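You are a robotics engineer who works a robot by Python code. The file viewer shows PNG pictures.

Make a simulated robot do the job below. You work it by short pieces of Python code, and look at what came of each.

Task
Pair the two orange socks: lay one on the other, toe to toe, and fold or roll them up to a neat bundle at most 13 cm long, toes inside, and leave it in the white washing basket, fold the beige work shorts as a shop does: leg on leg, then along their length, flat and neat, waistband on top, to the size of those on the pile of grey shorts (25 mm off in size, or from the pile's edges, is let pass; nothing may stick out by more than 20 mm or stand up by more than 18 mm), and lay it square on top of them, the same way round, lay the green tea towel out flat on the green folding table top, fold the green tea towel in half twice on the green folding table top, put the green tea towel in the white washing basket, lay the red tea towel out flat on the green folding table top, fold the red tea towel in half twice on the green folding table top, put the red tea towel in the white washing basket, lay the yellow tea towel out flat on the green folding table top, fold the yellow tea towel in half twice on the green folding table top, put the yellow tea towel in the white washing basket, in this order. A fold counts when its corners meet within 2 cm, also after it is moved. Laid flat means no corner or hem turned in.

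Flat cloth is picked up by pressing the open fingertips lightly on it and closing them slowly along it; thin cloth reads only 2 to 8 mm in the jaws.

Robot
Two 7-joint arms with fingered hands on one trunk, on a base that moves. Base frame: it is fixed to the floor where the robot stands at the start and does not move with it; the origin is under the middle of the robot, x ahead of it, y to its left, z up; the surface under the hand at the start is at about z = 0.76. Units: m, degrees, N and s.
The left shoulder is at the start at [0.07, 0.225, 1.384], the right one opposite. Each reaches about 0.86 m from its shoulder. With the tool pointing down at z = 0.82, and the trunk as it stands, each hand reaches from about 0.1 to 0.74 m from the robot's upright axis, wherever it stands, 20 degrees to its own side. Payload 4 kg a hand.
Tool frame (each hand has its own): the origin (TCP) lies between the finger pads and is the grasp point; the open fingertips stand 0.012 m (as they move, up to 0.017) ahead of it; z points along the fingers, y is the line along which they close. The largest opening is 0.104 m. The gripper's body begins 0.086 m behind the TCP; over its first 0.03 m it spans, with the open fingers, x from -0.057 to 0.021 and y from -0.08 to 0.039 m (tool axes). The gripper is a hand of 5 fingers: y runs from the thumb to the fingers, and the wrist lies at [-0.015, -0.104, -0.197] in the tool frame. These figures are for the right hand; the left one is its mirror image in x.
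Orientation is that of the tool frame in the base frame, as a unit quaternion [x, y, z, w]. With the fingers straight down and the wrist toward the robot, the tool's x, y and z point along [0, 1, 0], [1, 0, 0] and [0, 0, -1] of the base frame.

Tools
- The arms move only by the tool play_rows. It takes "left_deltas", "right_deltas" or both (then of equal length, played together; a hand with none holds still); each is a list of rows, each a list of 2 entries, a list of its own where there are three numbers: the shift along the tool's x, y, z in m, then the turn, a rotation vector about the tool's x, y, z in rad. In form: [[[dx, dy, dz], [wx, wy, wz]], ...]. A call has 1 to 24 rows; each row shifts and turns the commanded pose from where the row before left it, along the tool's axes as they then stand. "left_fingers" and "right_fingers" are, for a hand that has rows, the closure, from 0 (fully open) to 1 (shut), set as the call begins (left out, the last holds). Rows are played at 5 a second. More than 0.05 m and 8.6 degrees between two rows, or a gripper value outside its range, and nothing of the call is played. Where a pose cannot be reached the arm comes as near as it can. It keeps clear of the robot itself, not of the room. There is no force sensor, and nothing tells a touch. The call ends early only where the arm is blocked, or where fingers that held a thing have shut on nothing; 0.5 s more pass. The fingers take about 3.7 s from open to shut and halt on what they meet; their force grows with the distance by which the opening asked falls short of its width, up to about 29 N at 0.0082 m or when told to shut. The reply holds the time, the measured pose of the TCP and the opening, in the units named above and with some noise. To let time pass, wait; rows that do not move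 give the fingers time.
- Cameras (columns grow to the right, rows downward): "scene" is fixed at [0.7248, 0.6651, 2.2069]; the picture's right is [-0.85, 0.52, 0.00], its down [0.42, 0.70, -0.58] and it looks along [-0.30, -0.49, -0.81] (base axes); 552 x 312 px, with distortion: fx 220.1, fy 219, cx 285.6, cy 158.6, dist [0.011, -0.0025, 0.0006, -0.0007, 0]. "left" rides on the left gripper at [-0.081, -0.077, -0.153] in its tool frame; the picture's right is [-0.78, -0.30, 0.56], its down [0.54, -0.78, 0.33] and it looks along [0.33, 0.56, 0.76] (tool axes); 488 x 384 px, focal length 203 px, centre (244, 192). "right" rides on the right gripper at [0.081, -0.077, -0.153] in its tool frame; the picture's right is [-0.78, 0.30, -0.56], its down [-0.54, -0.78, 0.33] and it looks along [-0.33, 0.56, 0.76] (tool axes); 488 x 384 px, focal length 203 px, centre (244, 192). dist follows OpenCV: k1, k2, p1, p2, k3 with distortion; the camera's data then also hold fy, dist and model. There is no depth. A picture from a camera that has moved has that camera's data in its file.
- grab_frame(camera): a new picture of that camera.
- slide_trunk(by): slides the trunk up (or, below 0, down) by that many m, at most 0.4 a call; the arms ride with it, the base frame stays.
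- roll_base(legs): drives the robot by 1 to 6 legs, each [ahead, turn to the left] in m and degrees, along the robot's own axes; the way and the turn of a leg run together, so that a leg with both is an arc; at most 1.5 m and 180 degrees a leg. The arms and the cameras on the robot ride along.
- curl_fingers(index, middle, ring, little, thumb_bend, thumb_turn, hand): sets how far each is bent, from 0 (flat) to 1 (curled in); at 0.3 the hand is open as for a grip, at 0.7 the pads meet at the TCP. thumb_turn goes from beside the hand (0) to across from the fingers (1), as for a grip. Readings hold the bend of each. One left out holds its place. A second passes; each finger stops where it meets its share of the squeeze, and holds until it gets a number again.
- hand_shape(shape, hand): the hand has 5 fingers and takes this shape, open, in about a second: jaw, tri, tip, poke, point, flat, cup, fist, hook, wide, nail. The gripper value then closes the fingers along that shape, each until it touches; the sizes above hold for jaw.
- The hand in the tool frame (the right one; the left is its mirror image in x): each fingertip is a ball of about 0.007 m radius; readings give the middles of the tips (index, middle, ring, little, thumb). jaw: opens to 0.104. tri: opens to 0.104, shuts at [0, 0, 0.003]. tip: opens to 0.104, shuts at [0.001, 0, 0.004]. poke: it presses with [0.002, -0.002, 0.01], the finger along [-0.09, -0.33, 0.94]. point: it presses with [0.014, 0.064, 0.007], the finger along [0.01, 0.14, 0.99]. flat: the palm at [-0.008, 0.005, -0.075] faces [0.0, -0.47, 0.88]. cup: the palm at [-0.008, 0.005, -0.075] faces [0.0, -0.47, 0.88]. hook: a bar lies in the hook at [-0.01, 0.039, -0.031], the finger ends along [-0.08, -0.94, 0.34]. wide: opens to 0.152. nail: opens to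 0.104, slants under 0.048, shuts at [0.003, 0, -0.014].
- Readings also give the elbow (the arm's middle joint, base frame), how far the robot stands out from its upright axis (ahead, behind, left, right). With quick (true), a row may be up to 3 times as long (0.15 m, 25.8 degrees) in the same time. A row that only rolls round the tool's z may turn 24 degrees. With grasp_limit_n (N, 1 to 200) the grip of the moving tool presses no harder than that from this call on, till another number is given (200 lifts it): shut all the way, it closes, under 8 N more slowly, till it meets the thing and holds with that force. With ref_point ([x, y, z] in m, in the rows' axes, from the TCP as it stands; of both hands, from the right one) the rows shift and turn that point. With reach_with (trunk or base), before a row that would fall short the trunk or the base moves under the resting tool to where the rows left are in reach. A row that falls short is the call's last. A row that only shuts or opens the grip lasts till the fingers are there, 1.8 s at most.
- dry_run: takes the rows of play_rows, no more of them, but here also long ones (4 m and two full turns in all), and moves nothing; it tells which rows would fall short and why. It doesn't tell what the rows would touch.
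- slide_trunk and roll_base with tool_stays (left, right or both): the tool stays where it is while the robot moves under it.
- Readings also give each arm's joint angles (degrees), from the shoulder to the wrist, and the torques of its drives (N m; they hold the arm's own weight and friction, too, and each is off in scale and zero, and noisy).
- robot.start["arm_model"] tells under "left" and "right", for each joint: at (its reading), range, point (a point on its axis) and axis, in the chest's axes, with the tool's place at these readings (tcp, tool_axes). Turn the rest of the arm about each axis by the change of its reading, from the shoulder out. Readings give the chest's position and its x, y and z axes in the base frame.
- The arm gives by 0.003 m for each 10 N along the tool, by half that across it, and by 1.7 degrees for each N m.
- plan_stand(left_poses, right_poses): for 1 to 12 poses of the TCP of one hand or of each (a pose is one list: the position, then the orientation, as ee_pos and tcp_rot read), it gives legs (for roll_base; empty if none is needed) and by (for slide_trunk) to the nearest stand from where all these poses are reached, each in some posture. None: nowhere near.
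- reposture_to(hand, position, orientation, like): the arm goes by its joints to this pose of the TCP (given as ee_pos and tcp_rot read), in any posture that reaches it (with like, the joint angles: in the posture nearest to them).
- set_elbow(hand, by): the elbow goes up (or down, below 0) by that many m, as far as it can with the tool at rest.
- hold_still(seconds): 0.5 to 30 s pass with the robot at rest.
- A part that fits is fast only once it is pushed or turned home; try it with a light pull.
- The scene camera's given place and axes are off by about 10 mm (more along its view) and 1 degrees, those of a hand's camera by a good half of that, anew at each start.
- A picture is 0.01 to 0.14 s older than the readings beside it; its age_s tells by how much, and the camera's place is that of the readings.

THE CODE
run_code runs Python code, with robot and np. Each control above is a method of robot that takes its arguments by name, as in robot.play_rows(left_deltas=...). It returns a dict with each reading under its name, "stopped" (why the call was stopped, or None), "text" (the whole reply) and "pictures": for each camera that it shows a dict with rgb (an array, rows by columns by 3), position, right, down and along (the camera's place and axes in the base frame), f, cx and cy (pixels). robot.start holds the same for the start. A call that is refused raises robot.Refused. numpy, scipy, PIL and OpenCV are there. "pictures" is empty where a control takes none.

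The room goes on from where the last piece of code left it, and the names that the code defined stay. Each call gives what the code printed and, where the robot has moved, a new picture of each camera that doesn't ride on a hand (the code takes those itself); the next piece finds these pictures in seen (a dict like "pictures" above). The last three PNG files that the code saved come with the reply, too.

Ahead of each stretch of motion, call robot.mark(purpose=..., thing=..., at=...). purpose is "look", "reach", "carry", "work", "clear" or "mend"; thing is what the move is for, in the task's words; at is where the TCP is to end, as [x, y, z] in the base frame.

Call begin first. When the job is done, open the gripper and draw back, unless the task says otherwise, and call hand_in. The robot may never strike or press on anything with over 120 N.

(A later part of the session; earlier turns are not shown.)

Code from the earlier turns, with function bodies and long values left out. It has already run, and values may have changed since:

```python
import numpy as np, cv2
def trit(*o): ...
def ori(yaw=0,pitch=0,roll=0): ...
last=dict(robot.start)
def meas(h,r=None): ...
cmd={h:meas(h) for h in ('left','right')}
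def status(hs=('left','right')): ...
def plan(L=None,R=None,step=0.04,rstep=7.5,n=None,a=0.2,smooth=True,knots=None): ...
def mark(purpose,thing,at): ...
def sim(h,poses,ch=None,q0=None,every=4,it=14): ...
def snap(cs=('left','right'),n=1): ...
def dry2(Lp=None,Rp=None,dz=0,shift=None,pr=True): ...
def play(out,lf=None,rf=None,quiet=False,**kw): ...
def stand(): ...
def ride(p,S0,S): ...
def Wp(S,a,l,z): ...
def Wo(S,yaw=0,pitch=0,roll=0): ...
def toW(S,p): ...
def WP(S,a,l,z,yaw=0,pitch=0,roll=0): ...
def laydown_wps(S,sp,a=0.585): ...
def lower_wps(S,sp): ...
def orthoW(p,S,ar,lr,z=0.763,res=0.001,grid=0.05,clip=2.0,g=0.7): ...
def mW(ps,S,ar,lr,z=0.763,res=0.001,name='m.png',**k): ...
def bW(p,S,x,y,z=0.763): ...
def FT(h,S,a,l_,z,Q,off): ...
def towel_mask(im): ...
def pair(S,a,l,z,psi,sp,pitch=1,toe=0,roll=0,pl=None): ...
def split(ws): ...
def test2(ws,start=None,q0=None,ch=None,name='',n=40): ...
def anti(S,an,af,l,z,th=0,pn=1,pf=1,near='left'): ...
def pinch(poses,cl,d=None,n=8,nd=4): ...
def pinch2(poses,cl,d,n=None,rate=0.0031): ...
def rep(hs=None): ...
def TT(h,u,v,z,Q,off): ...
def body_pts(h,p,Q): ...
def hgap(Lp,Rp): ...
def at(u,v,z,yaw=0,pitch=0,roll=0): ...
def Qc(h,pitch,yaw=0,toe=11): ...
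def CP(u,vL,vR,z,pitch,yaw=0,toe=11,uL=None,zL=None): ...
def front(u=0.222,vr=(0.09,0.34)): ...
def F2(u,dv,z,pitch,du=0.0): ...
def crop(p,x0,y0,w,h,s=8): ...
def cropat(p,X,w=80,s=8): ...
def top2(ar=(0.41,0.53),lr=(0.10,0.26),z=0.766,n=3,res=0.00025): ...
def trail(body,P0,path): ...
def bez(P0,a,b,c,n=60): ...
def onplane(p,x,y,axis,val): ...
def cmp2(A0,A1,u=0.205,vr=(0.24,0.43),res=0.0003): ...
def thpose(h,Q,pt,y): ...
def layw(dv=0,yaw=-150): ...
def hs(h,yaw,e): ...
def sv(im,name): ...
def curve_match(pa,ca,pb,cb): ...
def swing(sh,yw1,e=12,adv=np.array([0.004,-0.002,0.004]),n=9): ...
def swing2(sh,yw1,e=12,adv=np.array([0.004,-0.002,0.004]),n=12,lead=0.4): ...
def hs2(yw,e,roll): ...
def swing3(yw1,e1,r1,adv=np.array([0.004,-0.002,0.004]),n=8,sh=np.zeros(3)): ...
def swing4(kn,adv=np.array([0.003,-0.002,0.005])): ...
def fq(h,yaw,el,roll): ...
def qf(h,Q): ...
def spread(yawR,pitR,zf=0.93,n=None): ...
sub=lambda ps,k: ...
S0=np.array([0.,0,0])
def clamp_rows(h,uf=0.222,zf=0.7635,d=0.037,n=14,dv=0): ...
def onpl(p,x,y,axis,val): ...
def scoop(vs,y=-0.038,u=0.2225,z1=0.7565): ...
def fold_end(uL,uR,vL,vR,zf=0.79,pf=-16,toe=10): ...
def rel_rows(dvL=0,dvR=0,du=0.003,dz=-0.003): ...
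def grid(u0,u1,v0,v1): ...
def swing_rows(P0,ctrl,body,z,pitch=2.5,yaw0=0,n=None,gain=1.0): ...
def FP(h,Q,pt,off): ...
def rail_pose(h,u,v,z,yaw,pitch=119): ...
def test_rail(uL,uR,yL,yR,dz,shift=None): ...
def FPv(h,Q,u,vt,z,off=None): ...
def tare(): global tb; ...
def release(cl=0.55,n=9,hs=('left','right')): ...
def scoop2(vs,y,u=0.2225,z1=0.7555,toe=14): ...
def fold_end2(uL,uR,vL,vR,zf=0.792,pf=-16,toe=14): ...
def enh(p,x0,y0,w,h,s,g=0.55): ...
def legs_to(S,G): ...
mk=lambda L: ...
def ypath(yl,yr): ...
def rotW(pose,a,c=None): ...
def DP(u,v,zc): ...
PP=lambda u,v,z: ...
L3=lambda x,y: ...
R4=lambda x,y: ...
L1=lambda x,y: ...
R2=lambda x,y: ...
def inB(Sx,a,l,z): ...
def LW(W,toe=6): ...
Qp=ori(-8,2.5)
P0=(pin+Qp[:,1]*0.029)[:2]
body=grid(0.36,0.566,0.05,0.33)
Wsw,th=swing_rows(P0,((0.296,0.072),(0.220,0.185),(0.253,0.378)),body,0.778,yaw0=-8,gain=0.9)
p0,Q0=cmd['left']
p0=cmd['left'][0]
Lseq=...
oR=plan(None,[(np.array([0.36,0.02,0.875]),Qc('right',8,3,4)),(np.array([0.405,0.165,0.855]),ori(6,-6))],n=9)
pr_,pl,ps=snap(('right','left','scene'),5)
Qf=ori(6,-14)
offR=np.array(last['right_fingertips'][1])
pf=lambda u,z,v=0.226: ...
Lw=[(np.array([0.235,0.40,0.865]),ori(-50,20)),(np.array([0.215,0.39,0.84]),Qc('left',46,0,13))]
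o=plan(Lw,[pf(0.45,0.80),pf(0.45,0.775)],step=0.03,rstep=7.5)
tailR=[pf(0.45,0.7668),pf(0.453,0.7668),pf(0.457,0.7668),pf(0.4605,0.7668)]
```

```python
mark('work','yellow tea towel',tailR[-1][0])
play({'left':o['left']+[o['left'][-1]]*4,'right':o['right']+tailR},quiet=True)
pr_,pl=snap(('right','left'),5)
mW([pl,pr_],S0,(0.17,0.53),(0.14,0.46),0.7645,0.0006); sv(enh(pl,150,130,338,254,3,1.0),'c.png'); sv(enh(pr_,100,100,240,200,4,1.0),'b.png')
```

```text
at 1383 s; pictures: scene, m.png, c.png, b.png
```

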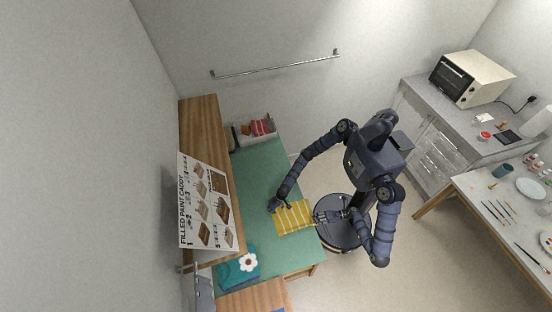

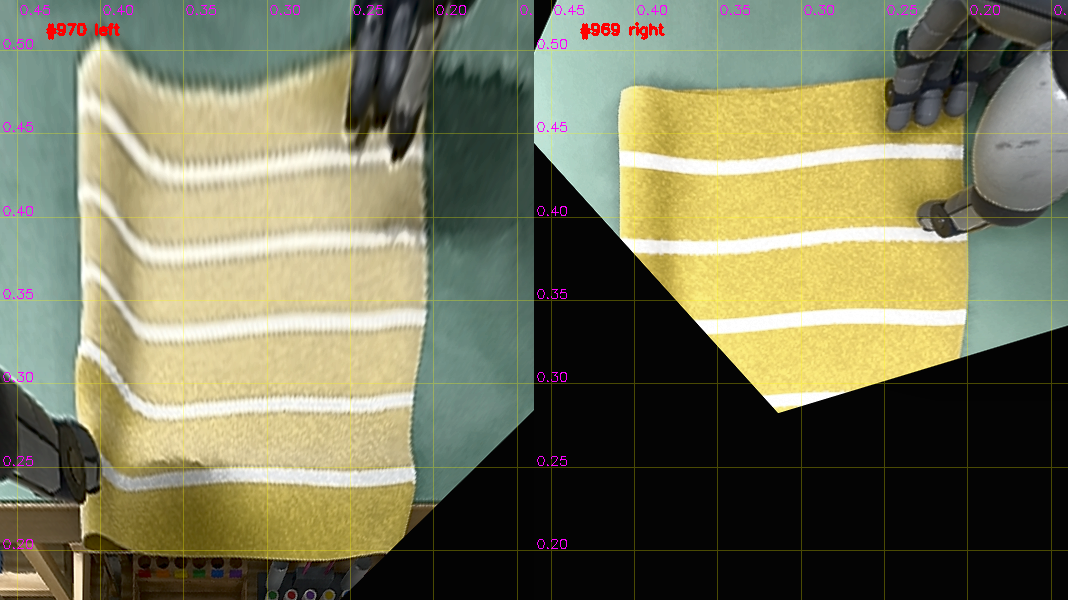

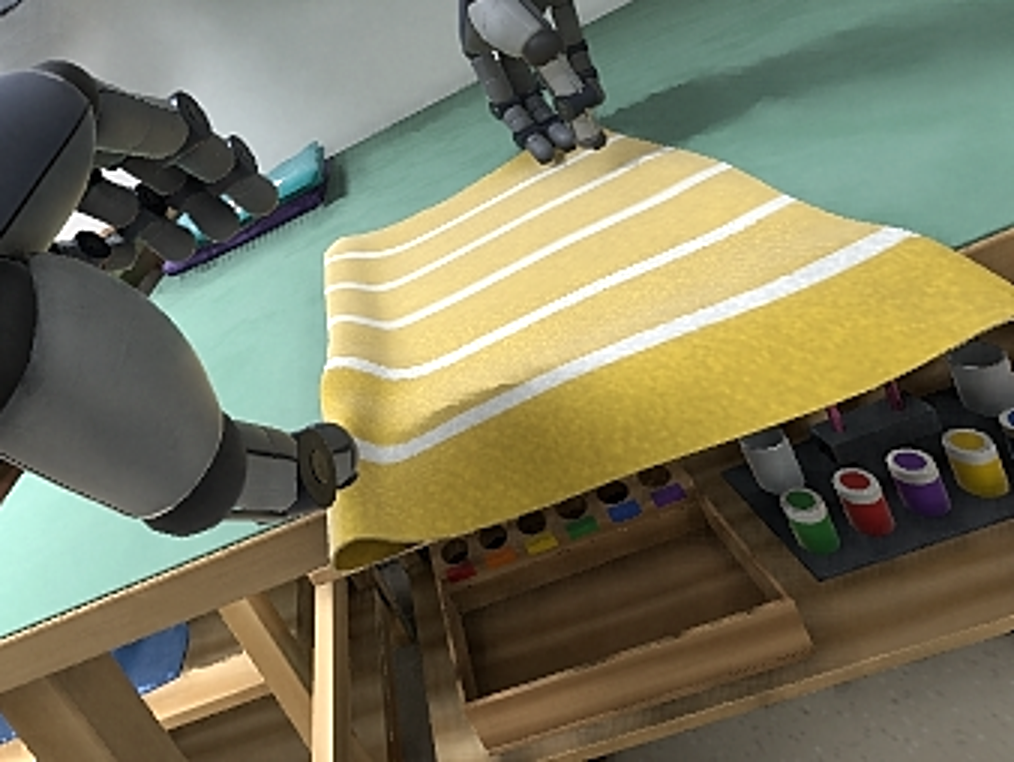

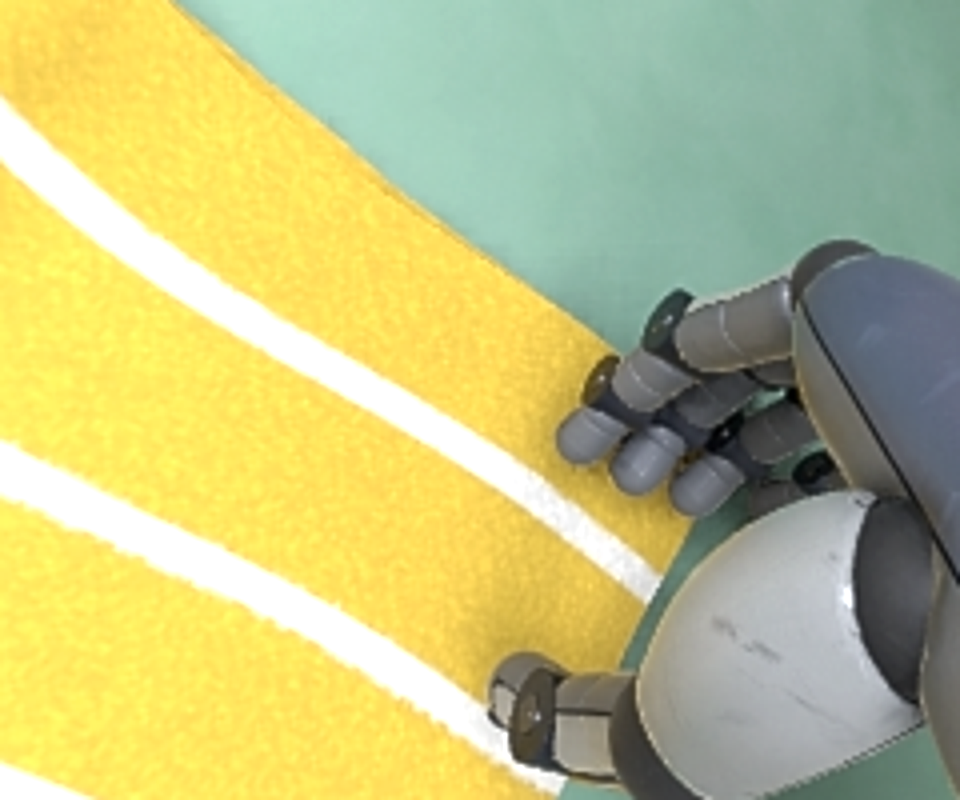

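```python
mark('reach','yellow tea towel',(0.225,0.233,0.775))
p0,Q0=cmd['right']
play({'right':[(p0+[0,0,0.012],Q0)]},quiet=True)
Rw=[(p0+[-0.02,0,0.055],ori(5,-6)),(np.array([0.30,0.228,0.86]),Qc('right',24,2,10)),(np.array([0.215,0.233,0.84]),Qc('right',46,0,14))]
o=plan(None,Rw,step=0.035); print(len(o['right']),hgap([cmd['left']]*len(o['right']),o['right']))
if dry2(None,o['right']): play(o,rf=0.36,quiet=True)
pr_,pl=snap(('right','left'),5)
mW([pl,pr_],S0,(0.17,0.53),(0.14,0.46),0.7645,0.0006); sv(enh(pl,150,130,338,254,3,1.0),'c.png'); sv(enh(pr_,0,130,338,254,3,1.0),'b.png')
print(last['left_fingertips'][4],last['right_fingertips'][4])
```

```text
11 0.028153456020186103
   every row is in reach
[-0.0003, -0.0403, 0.0025] [0.0001, -0.0417, 0.0028]
at 1386 s; pictures: scene, m.png, c.png, b.png
```

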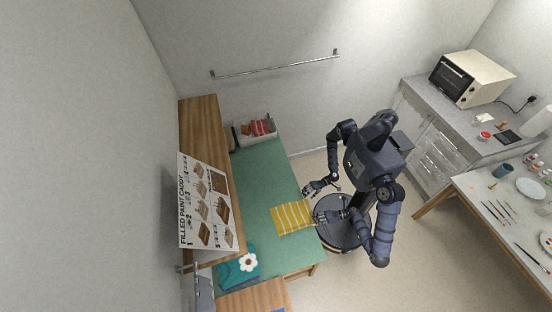

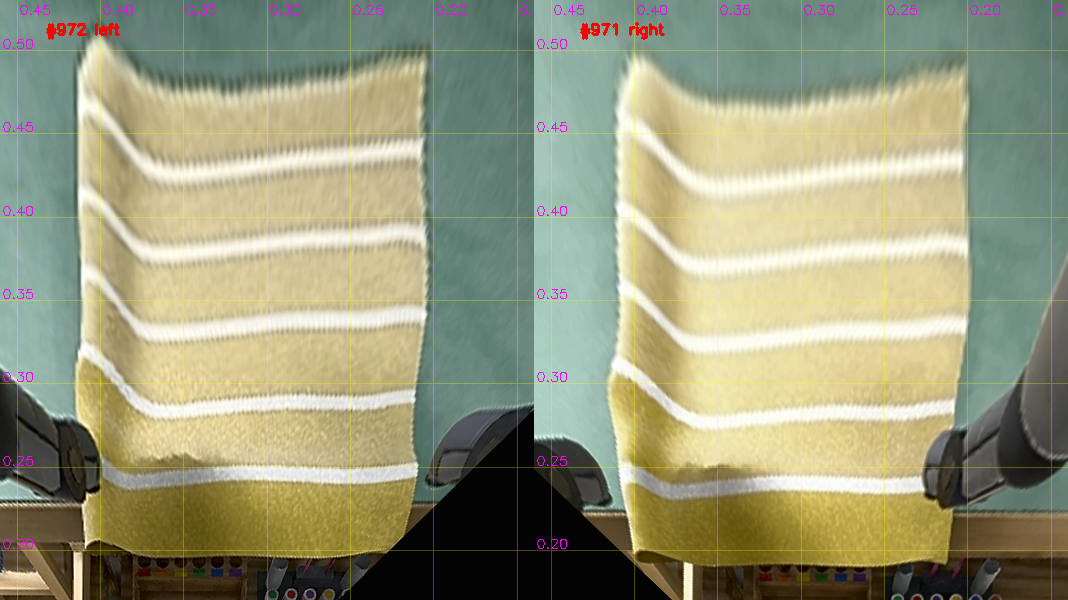

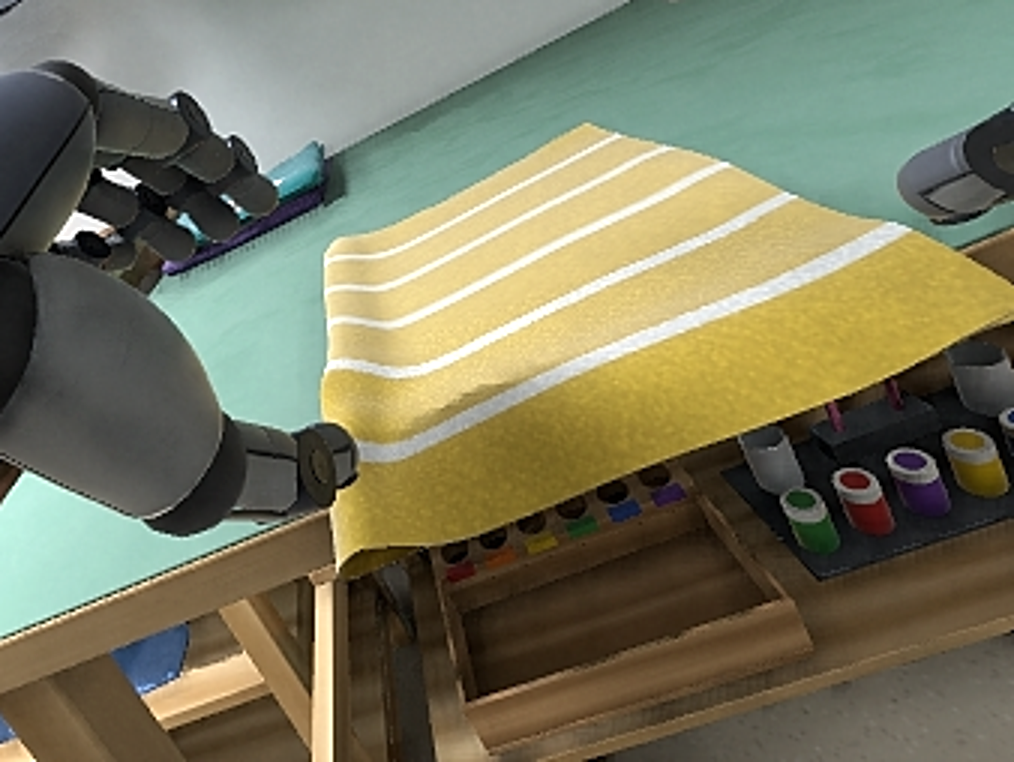

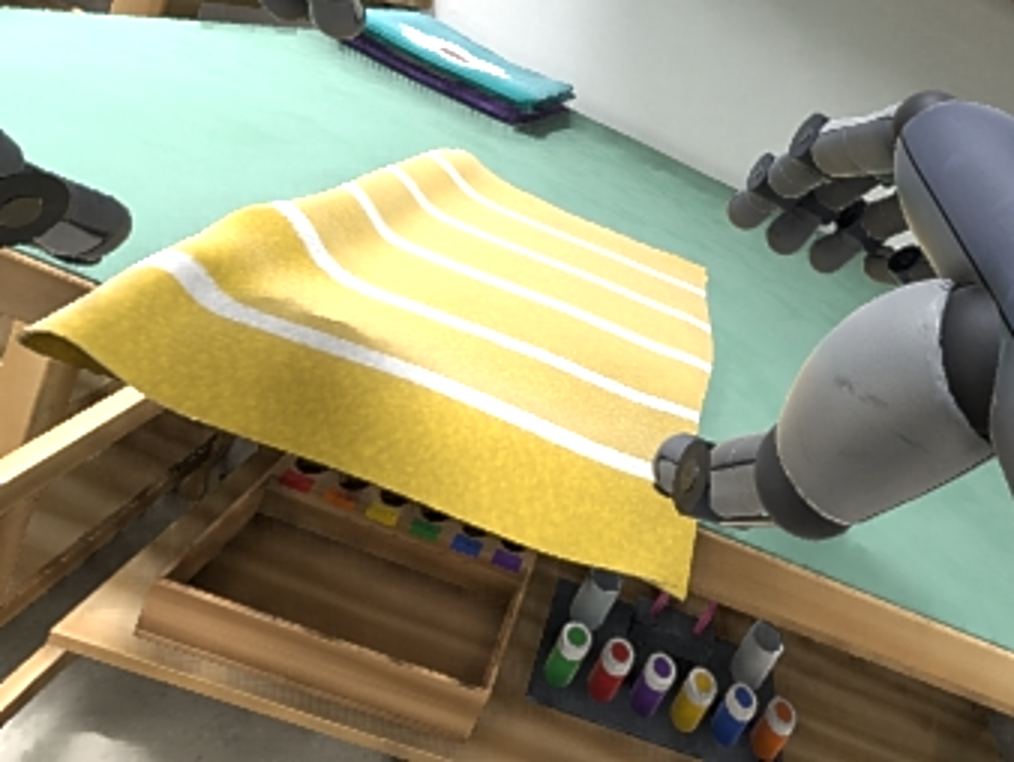

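```python
sv(crop(pl,230,270,258,114,4),'a.png'); sv(crop(pr_,0,200,258,150,4),'b.png')
print('left end',trit((pl,150+341/3-.5,130+572/3-.5),(pr_,22/3-.5,130+340/3-.5)))
for u in (0.205,0.21,0.215): print(u,'right corner',onpl(pr_,685/3-.5,130+597/3-.5,0,u),'L edge',onpl(pl,150+540/3-.5,130+515/3-.5,0,u),onpl(pl,150+400/3-.5,130+565/3-.5,0,u), onpl(pl,150+950/3-.5,130+350/3-.5,0,u),'R',onpl(pr_,560/3-.5,130+557/3-.5,0,u),onpl(pr_,150/3-.5,130+397/3-.5,0,u))
```

```text
left end (array([0.2196, 0.4167, 0.7449]), [0.0026, 0.0026])
0.205 right corner [0.205  0.2081 0.7538] L edge [0.205  0.3496 0.7553] [0.205  0.3928 0.7565] [0.205  0.2389 0.7575] R [0.205  0.2495 0.7512] [0.205  0.3722 0.7526]
0.21 right corner [0.21   0.2059 0.7491] L edge [0.21   0.3499 0.7506] [0.21   0.3944 0.7518] [0.21   0.2355 0.7529] R [0.21   0.2486 0.7465] [0.21   0.3751 0.7478]
0.215 right corner [0.215  0.2037 0.7444] L edge [0.215  0.3501 0.7459] [0.215  0.3961 0.7471] [0.215  0.232  0.7482] R [0.215  0.2476 0.7417] [0.215  0.378  0.7431]
at 1386 s; pictures: a.png, b.png
```

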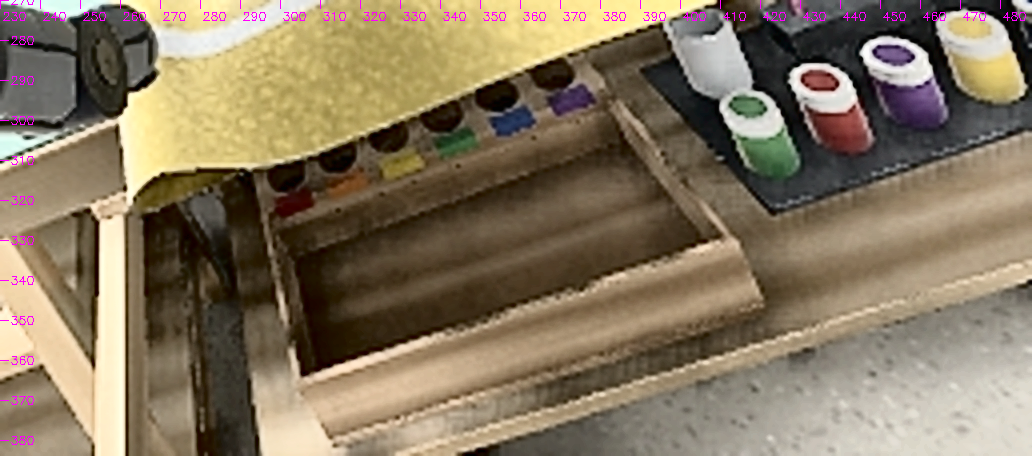

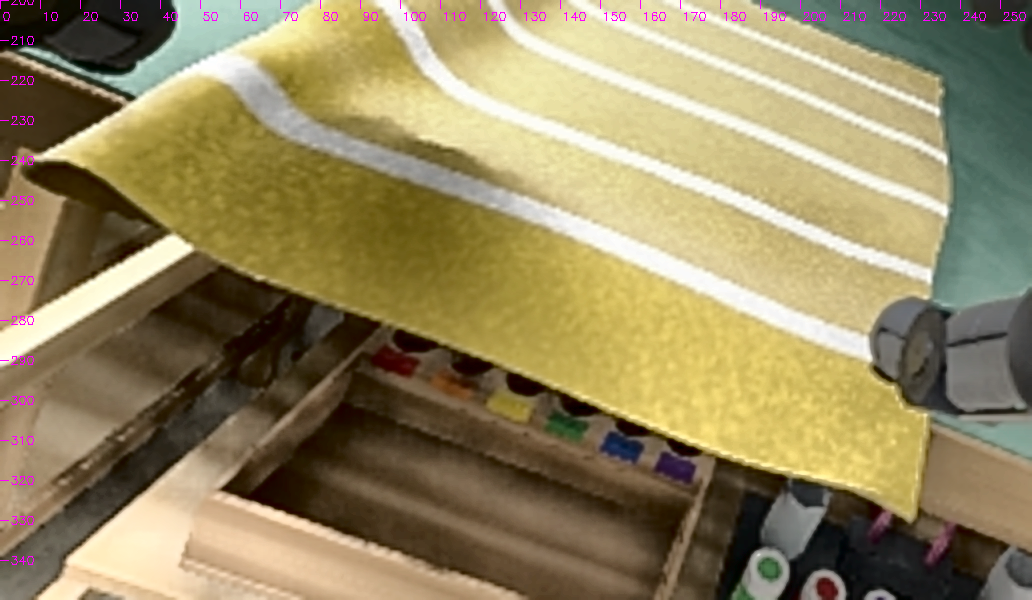

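```python
vs={'left':0.389,'right':0.232}
o=scoop2(vs,-0.041,u=0.2228,z1=0.7555)
print(len(o['left']),hgap(o['left'],o['right']))
if dry2(o['left'],o['right']): tare(); play(o,quiet=True)
rep(); pr_,pl=snap(('right','left'),4)
sv(enh(pr_,120,160,200,170,4,1.0),'b.png'); sv(enh(pl,168,160,200,170,4,1.0),'c.png')
```

```text
10 0.028407699828326534
   every row is in reach
left F [ 2.4 -2.2 -2.3] dz mm -0.6 [[0.2644, 0.3831, 0.8241], [0.2672, 0.3993, 0.8215], [0.2212, 0.3884, 0.7558]]
right F [ 2.7  0.5 -1.7] dz mm 0.2 [[0.2649, 0.2399, 0.8247], [0.2683, 0.2238, 0.8213], [0.2218, 0.234, 0.7553]]
at 1388 s; pictures: scene, b.png, c.png
```

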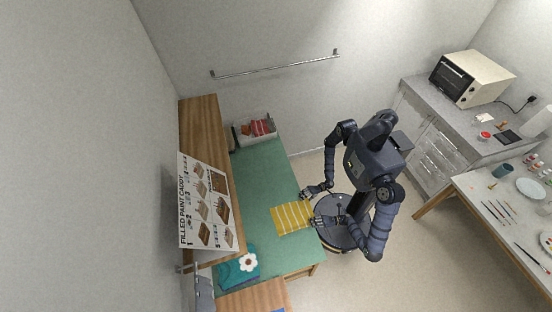

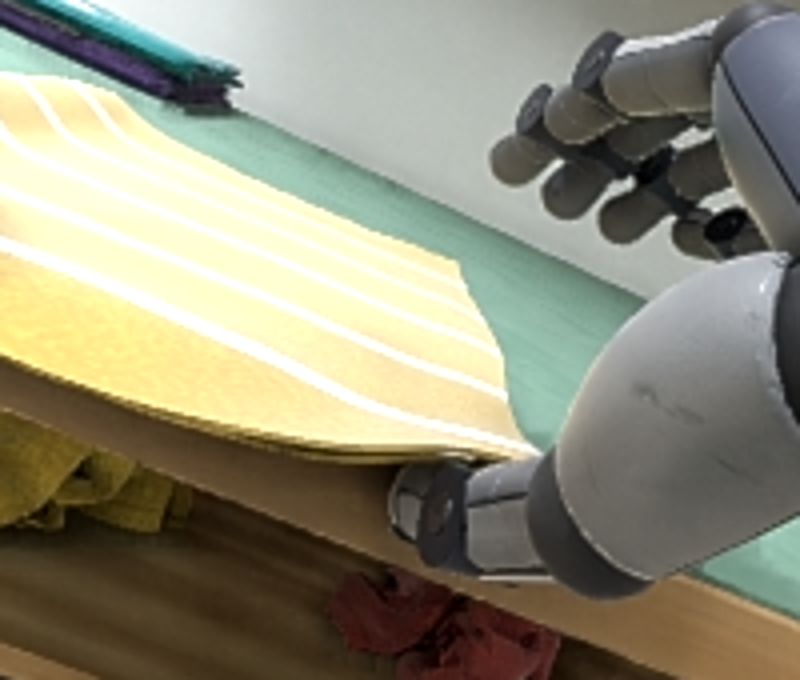

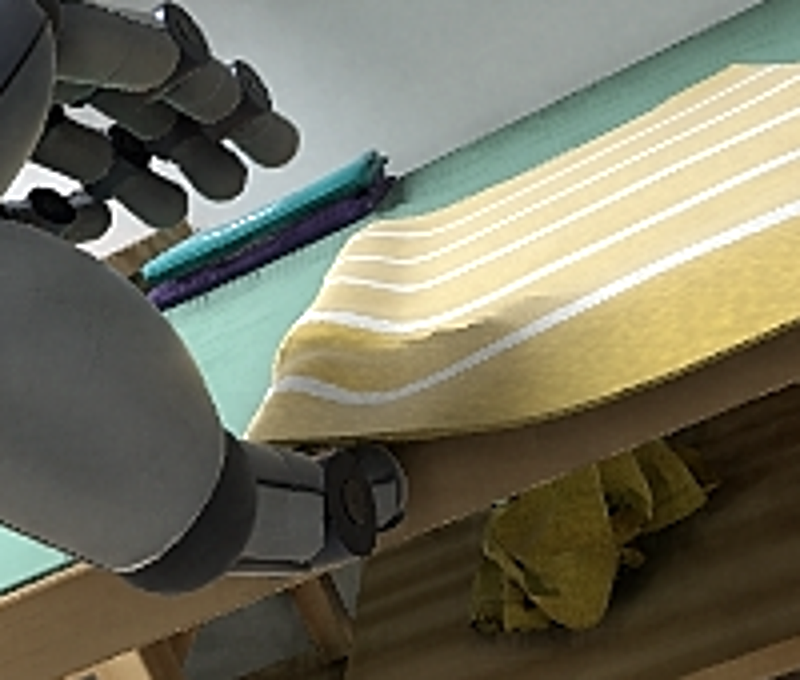

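```python
pinch2({h:cmd[h] for h in vs},{h:1.0 for h in vs},{h:-0.030 for h in vs},n=14)
rep(); pr_,pl=snap(('right','left'),4)
sv(enh(pr_,120,140,200,170,4,1.0),'b.png'); sv(enh(pl,168,140,200,170,4,1.0),'c.png')
```

```text
left F [-0.3 -0.7 -9.8] dz mm 3.2 [[0.2287, 0.3814, 0.7713], [0.2341, 0.4007, 0.7682], [0.2226, 0.3859, 0.7577]]
right F [  3.    2.4 -14.1] dz mm 3.2 [[0.2309, 0.2401, 0.7701], [0.2368, 0.2203, 0.7689], [0.2238, 0.2335, 0.7595]]
at 1392 s; pictures: scene, b.png, c.png
```

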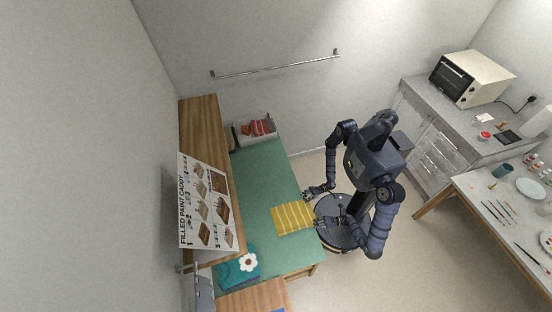

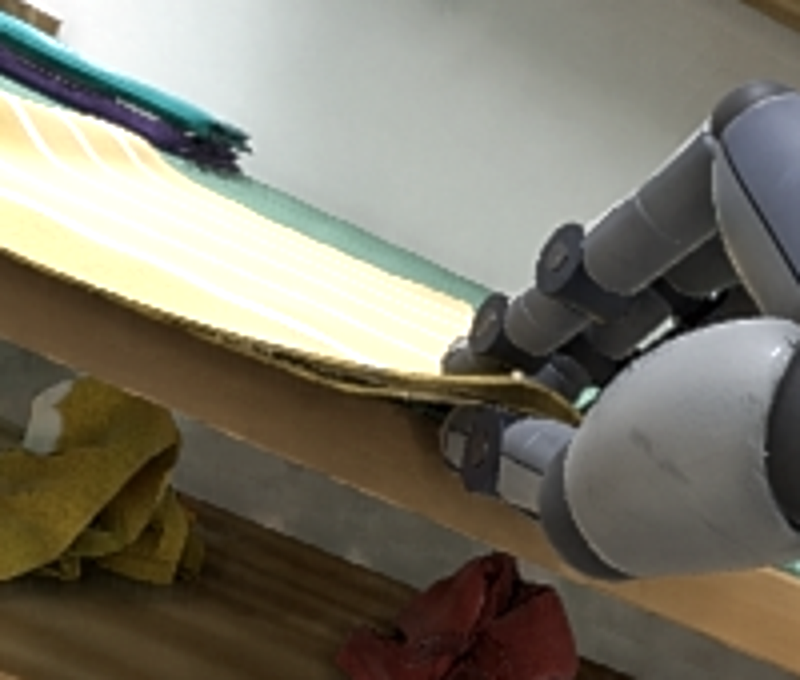

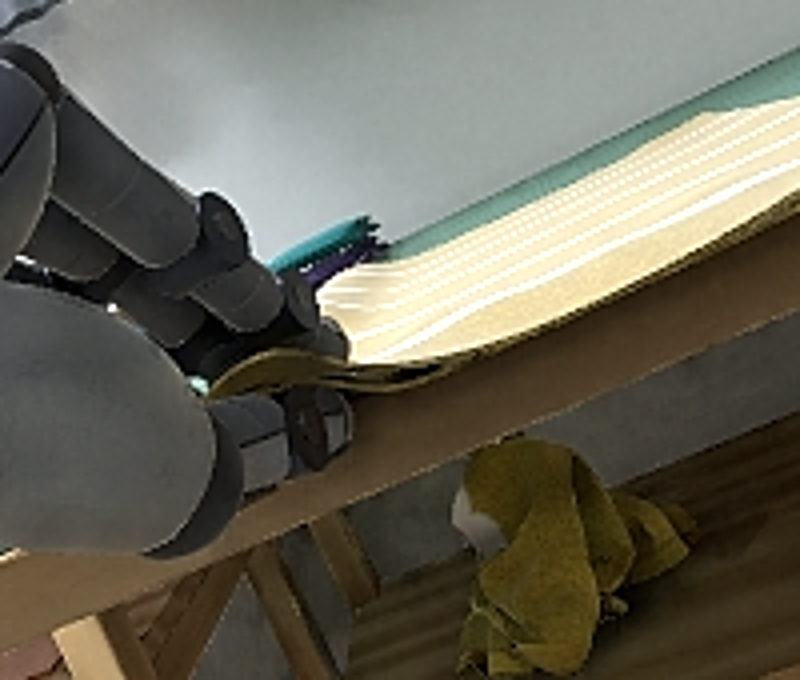

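```python
vL,vR=0.387,0.2325
def P2(W,step=0.022,toe=14,**k):
    a=[CP(w[0],vL,vR,w[1],w[2],toe=toe) for w in W]; return plan([x[0] for x in a],[x[1] for x in a],step=step,**k)
for W in ([(0.215,0.79,55),(0.185,0.85,42),(0.165,0.90,30)],[(0.215,0.79,55),(0.195,0.86,38),(0.185,0.925,20)],[(0.215,0.79,55),(0.205,0.87,36),(0.205,0.94,14)],[(0.21,0.785,55),(0.17,0.82,45),(0.14,0.87,35)]):
    o=P2(W); print(W,len(o['left']),hgap(o['left'],o['right'])); dry2(o['left'],o['right'])
```

```text
[(0.215, 0.79, 55), (0.185, 0.85, 42), (0.165, 0.9, 30)] 10 0.02864718044064296
   every row is in reach
[(0.215, 0.79, 55), (0.195, 0.86, 38), (0.185, 0.925, 20)] 11 0.028647180440643016
   left hand would fall short: row 9, 10, 11 (row 9: joint 4 at its end (1 is at the shoulder); short by 0.011 m and 3.0 degrees; the last pose is in reach with the trunk moved by 0.05 m; with reach_with the robot looks for a place from which the rows are in reac
   right hand would fall short: row 9, 10, 11 (row 9: the arm would meet the robot's body; short by 0.013 m and 4.0 degrees; the last pose is in reach with the trunk moved by 0.05 m; with reach_with the robot looks for a place from which the rows are in reach)
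[(0.215, 0.79, 55), (0.205, 0.87, 36), (0.205, 0.94, 14)] 12 0.028647180440643072
   left hand would fall short: row 9, 10, 11, 12 (row 9: joint 4 at its end (1 is at the shoulder); short by 0.01 m and 3.0 degrees; the last pose is in reach with the trunk moved by 0.05 m; with reach_with the robot looks for a place from which the rows are in r
   right hand would fall short: row 9, 10, 11 (row 9: the arm would meet the robot's body; short by 0.013 m and 4.0 degrees; the last pose is in reach with the trunk moved by 0.05 m; with reach_with the robot looks for a place from which the rows are in reach)
[(0.21, 0.785, 55), (0.17, 0.82, 45), (0.14, 0.87, 35)] 8 0.028647180440643016
   every row is in reach
at 1392 s; pictures: scene
```

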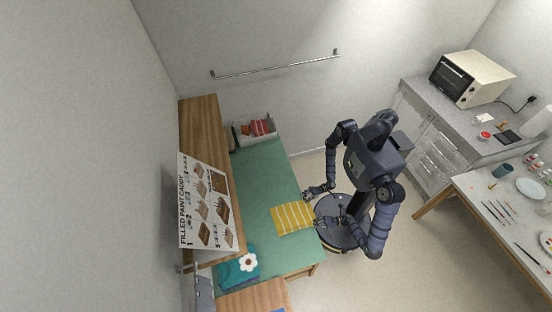

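```python
mark('work','yellow tea towel',(0.315,0.387,0.792))
o=P2([(0.212,0.785,56),(0.176,0.82,47),(0.147,0.866,37)],step=0.02)
if dry2(o['left'],o['right']): play(o,quiet=True)
pr_,pl,ps=snap(('right','left','scene'),6)
mW([pl,pr_],S0,(0.17,0.45),(0.14,0.46),0.7645,0.0006); sv(enh(pl,150,60,338,300,3,1.0),'c.png'); mW([ps],S0,(0.10,0.45),(0.10,0.50),0.7645,0.0005,name='a.png')
```

```text
every row is in reach
at 1394 s; pictures: scene, m.png, c.png, a.png
```

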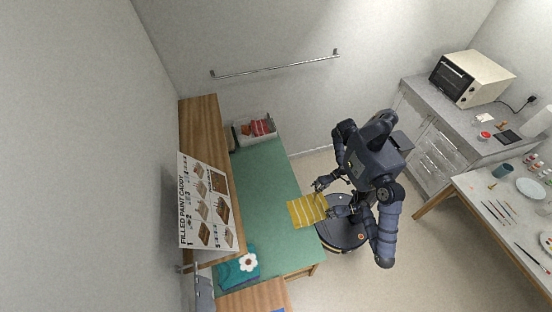

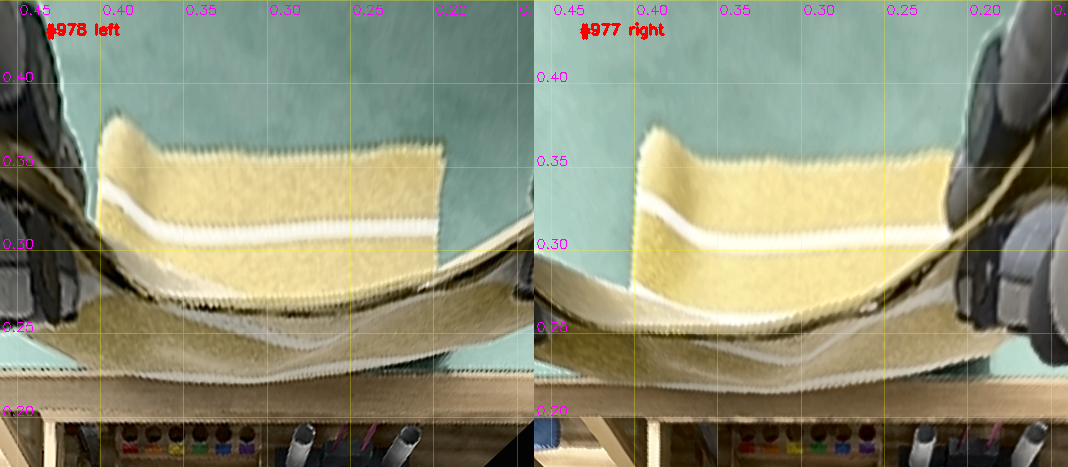

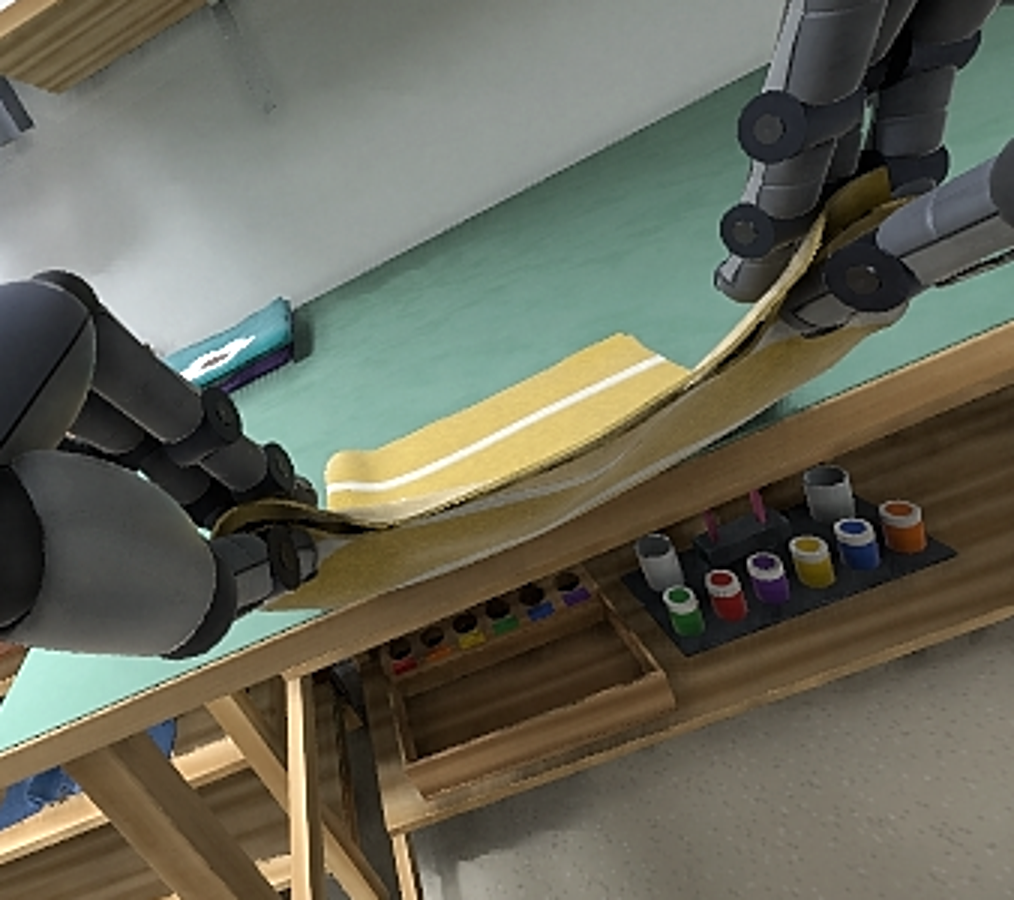

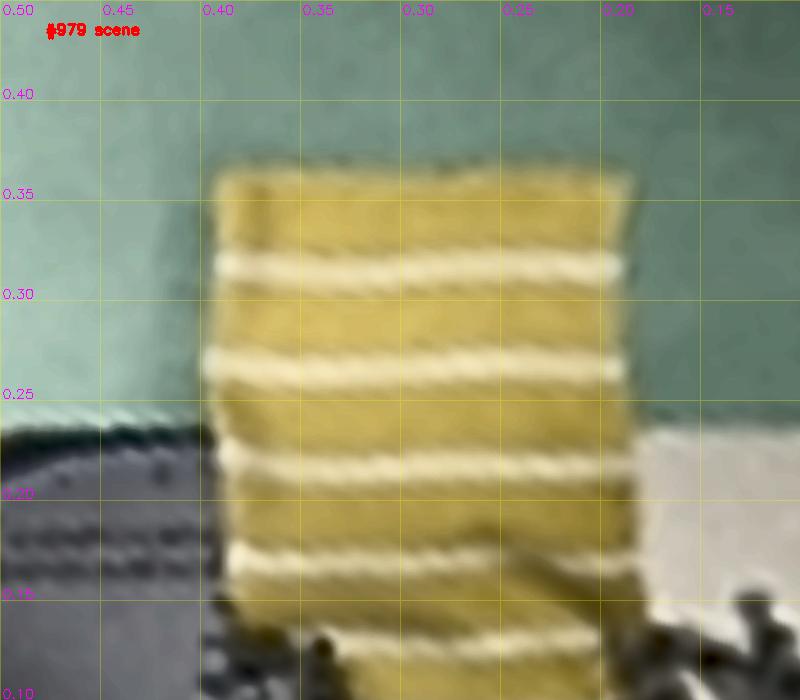

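```python
vL,vR=0.386,0.228
o=P2([(0.133,0.877,35)],step=0.008)
if dry2(o['left'],o['right']): play(o,quiet=True)
pr_,pl=snap(('right','left'),6)
mW([pl,pr_],S0,(0.17,0.45),(0.14,0.46),0.7645,0.0006)
o=P2([(0.18,0.885,33),(0.215,0.883,24),(0.238,0.872,10)],step=0.02); print(len(o['left'])); dry2(o['left'],o['right'])
```

```text
every row is in reach
11
   every row is in reach
at 1395 s; pictures: scene, m.png
```

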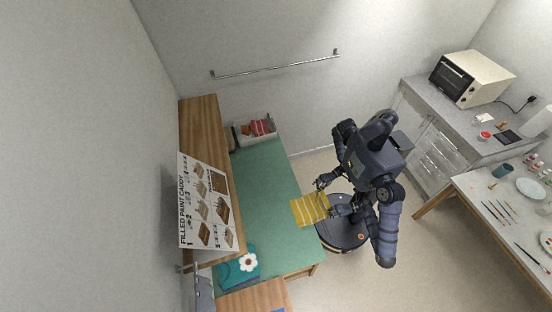

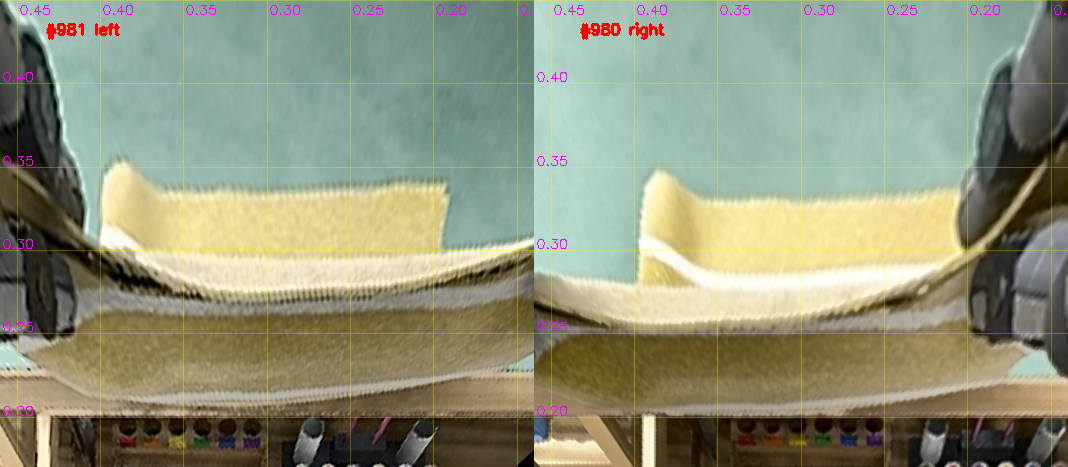

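```python
status()
o=P2([(0.18,0.885,33),(0.215,0.883,24),(0.238,0.872,10)],step=0.02)
if np.linalg.norm(meas('left')[0]-[0.133,0.386,0.877])<0.01 and dry2(o['left'],o['right']): play(o,quiet=True)
pr_,pl=snap(('right','left'),6)
mW([pl,pr_],S0,(0.17,0.42),(0.14,0.46),0.7645,0.0005); sv(enh(pl,150,90,338,294,3,1.0),'c.png'); sv(enh(pr_,0,90,338,294,3,1.0),'b.png')
```

```text
left T [0.1321 0.3853 0.8765] ypr [  0.   35.  -13.8] err mm [-0.9 -0.7 -0.5] gap 0.0 elbow [0.017 0.743 1.019] q [22.9, 47.9, -113.6, 136.4, -68.1, -92.1, 107.8]
right T [0.1339 0.2291 0.877 ] ypr [ 0.1 34.9 13.9] err mm [0.9 1.1 0. ] gap 0.0 elbow [-0.15  -0.13   0.981] q [-19.5, 38.4, -68.1, 134.0, -75.2, -63.3, 90.8]
 t 1394.9 base [-0.0618, 0.3095, -14.2] chest [-0.1365  0.2856  1.2382] stopped None
   every row is in reach
at 1398 s; pictures: scene, m.png, c.png, b.png
```

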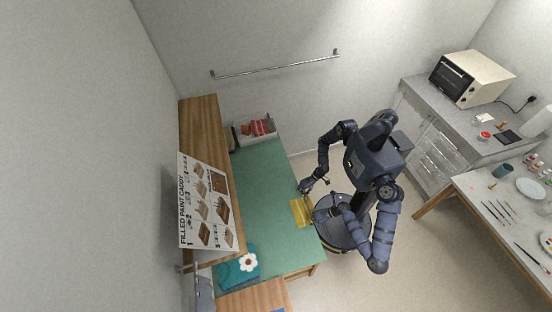

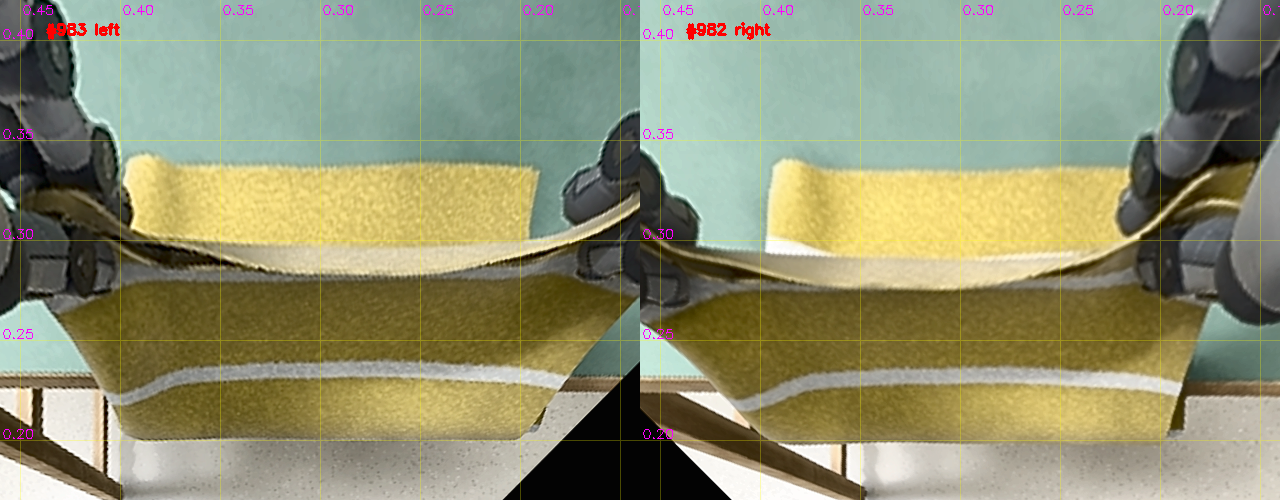

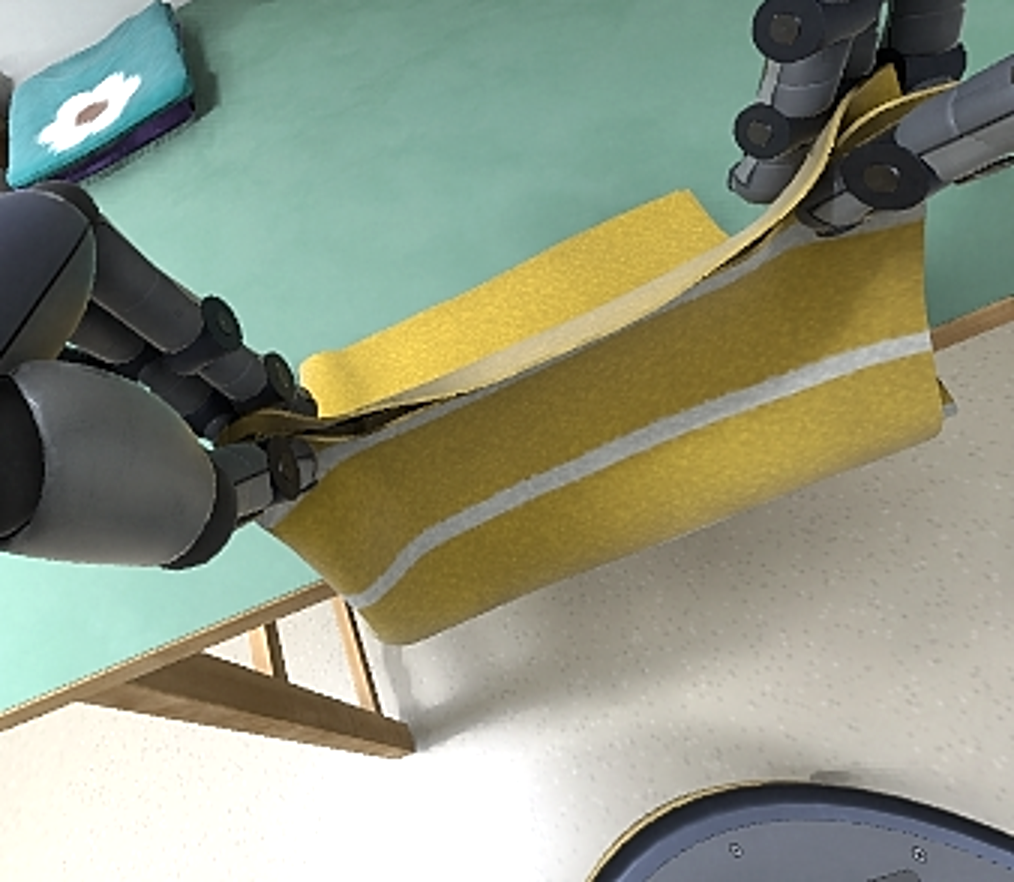

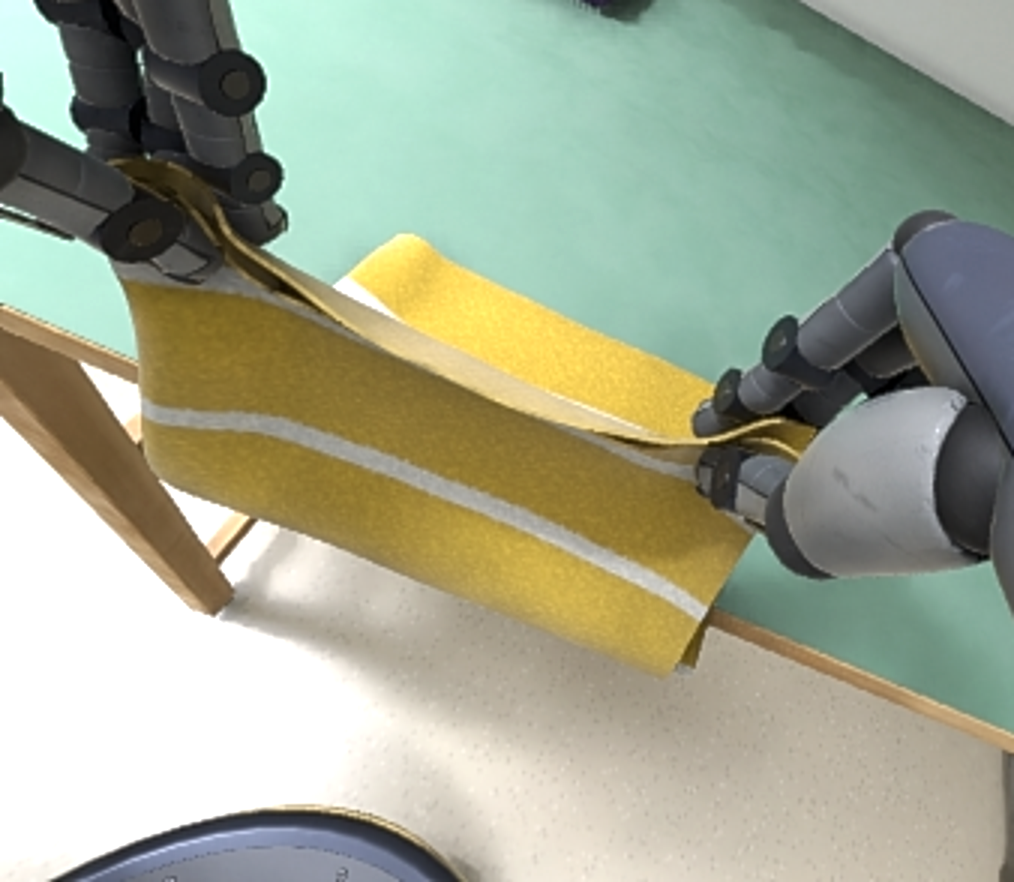

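```python
o=fold_end2(0.306,0.306,0.372,0.214)
print(len(o['left']),hgap(o['left'],o['right']))
if dry2(o['left'],o['right']): play(o,quiet=True)
pr_,pl=snap(('right','left'),6)
mW([pl,pr_],S0,(0.17,0.40),(0.14,0.46),0.768,0.0005); sv(enh(pl,150,90,338,294,3,1.0),'c.png'); sv(enh(pr_,0,90,338,294,3,1.0),'b.png')
```

```text
12 0.03214718044064291
   every row is in reach
at 1401 s; pictures: scene, m.png, c.png, b.png
```

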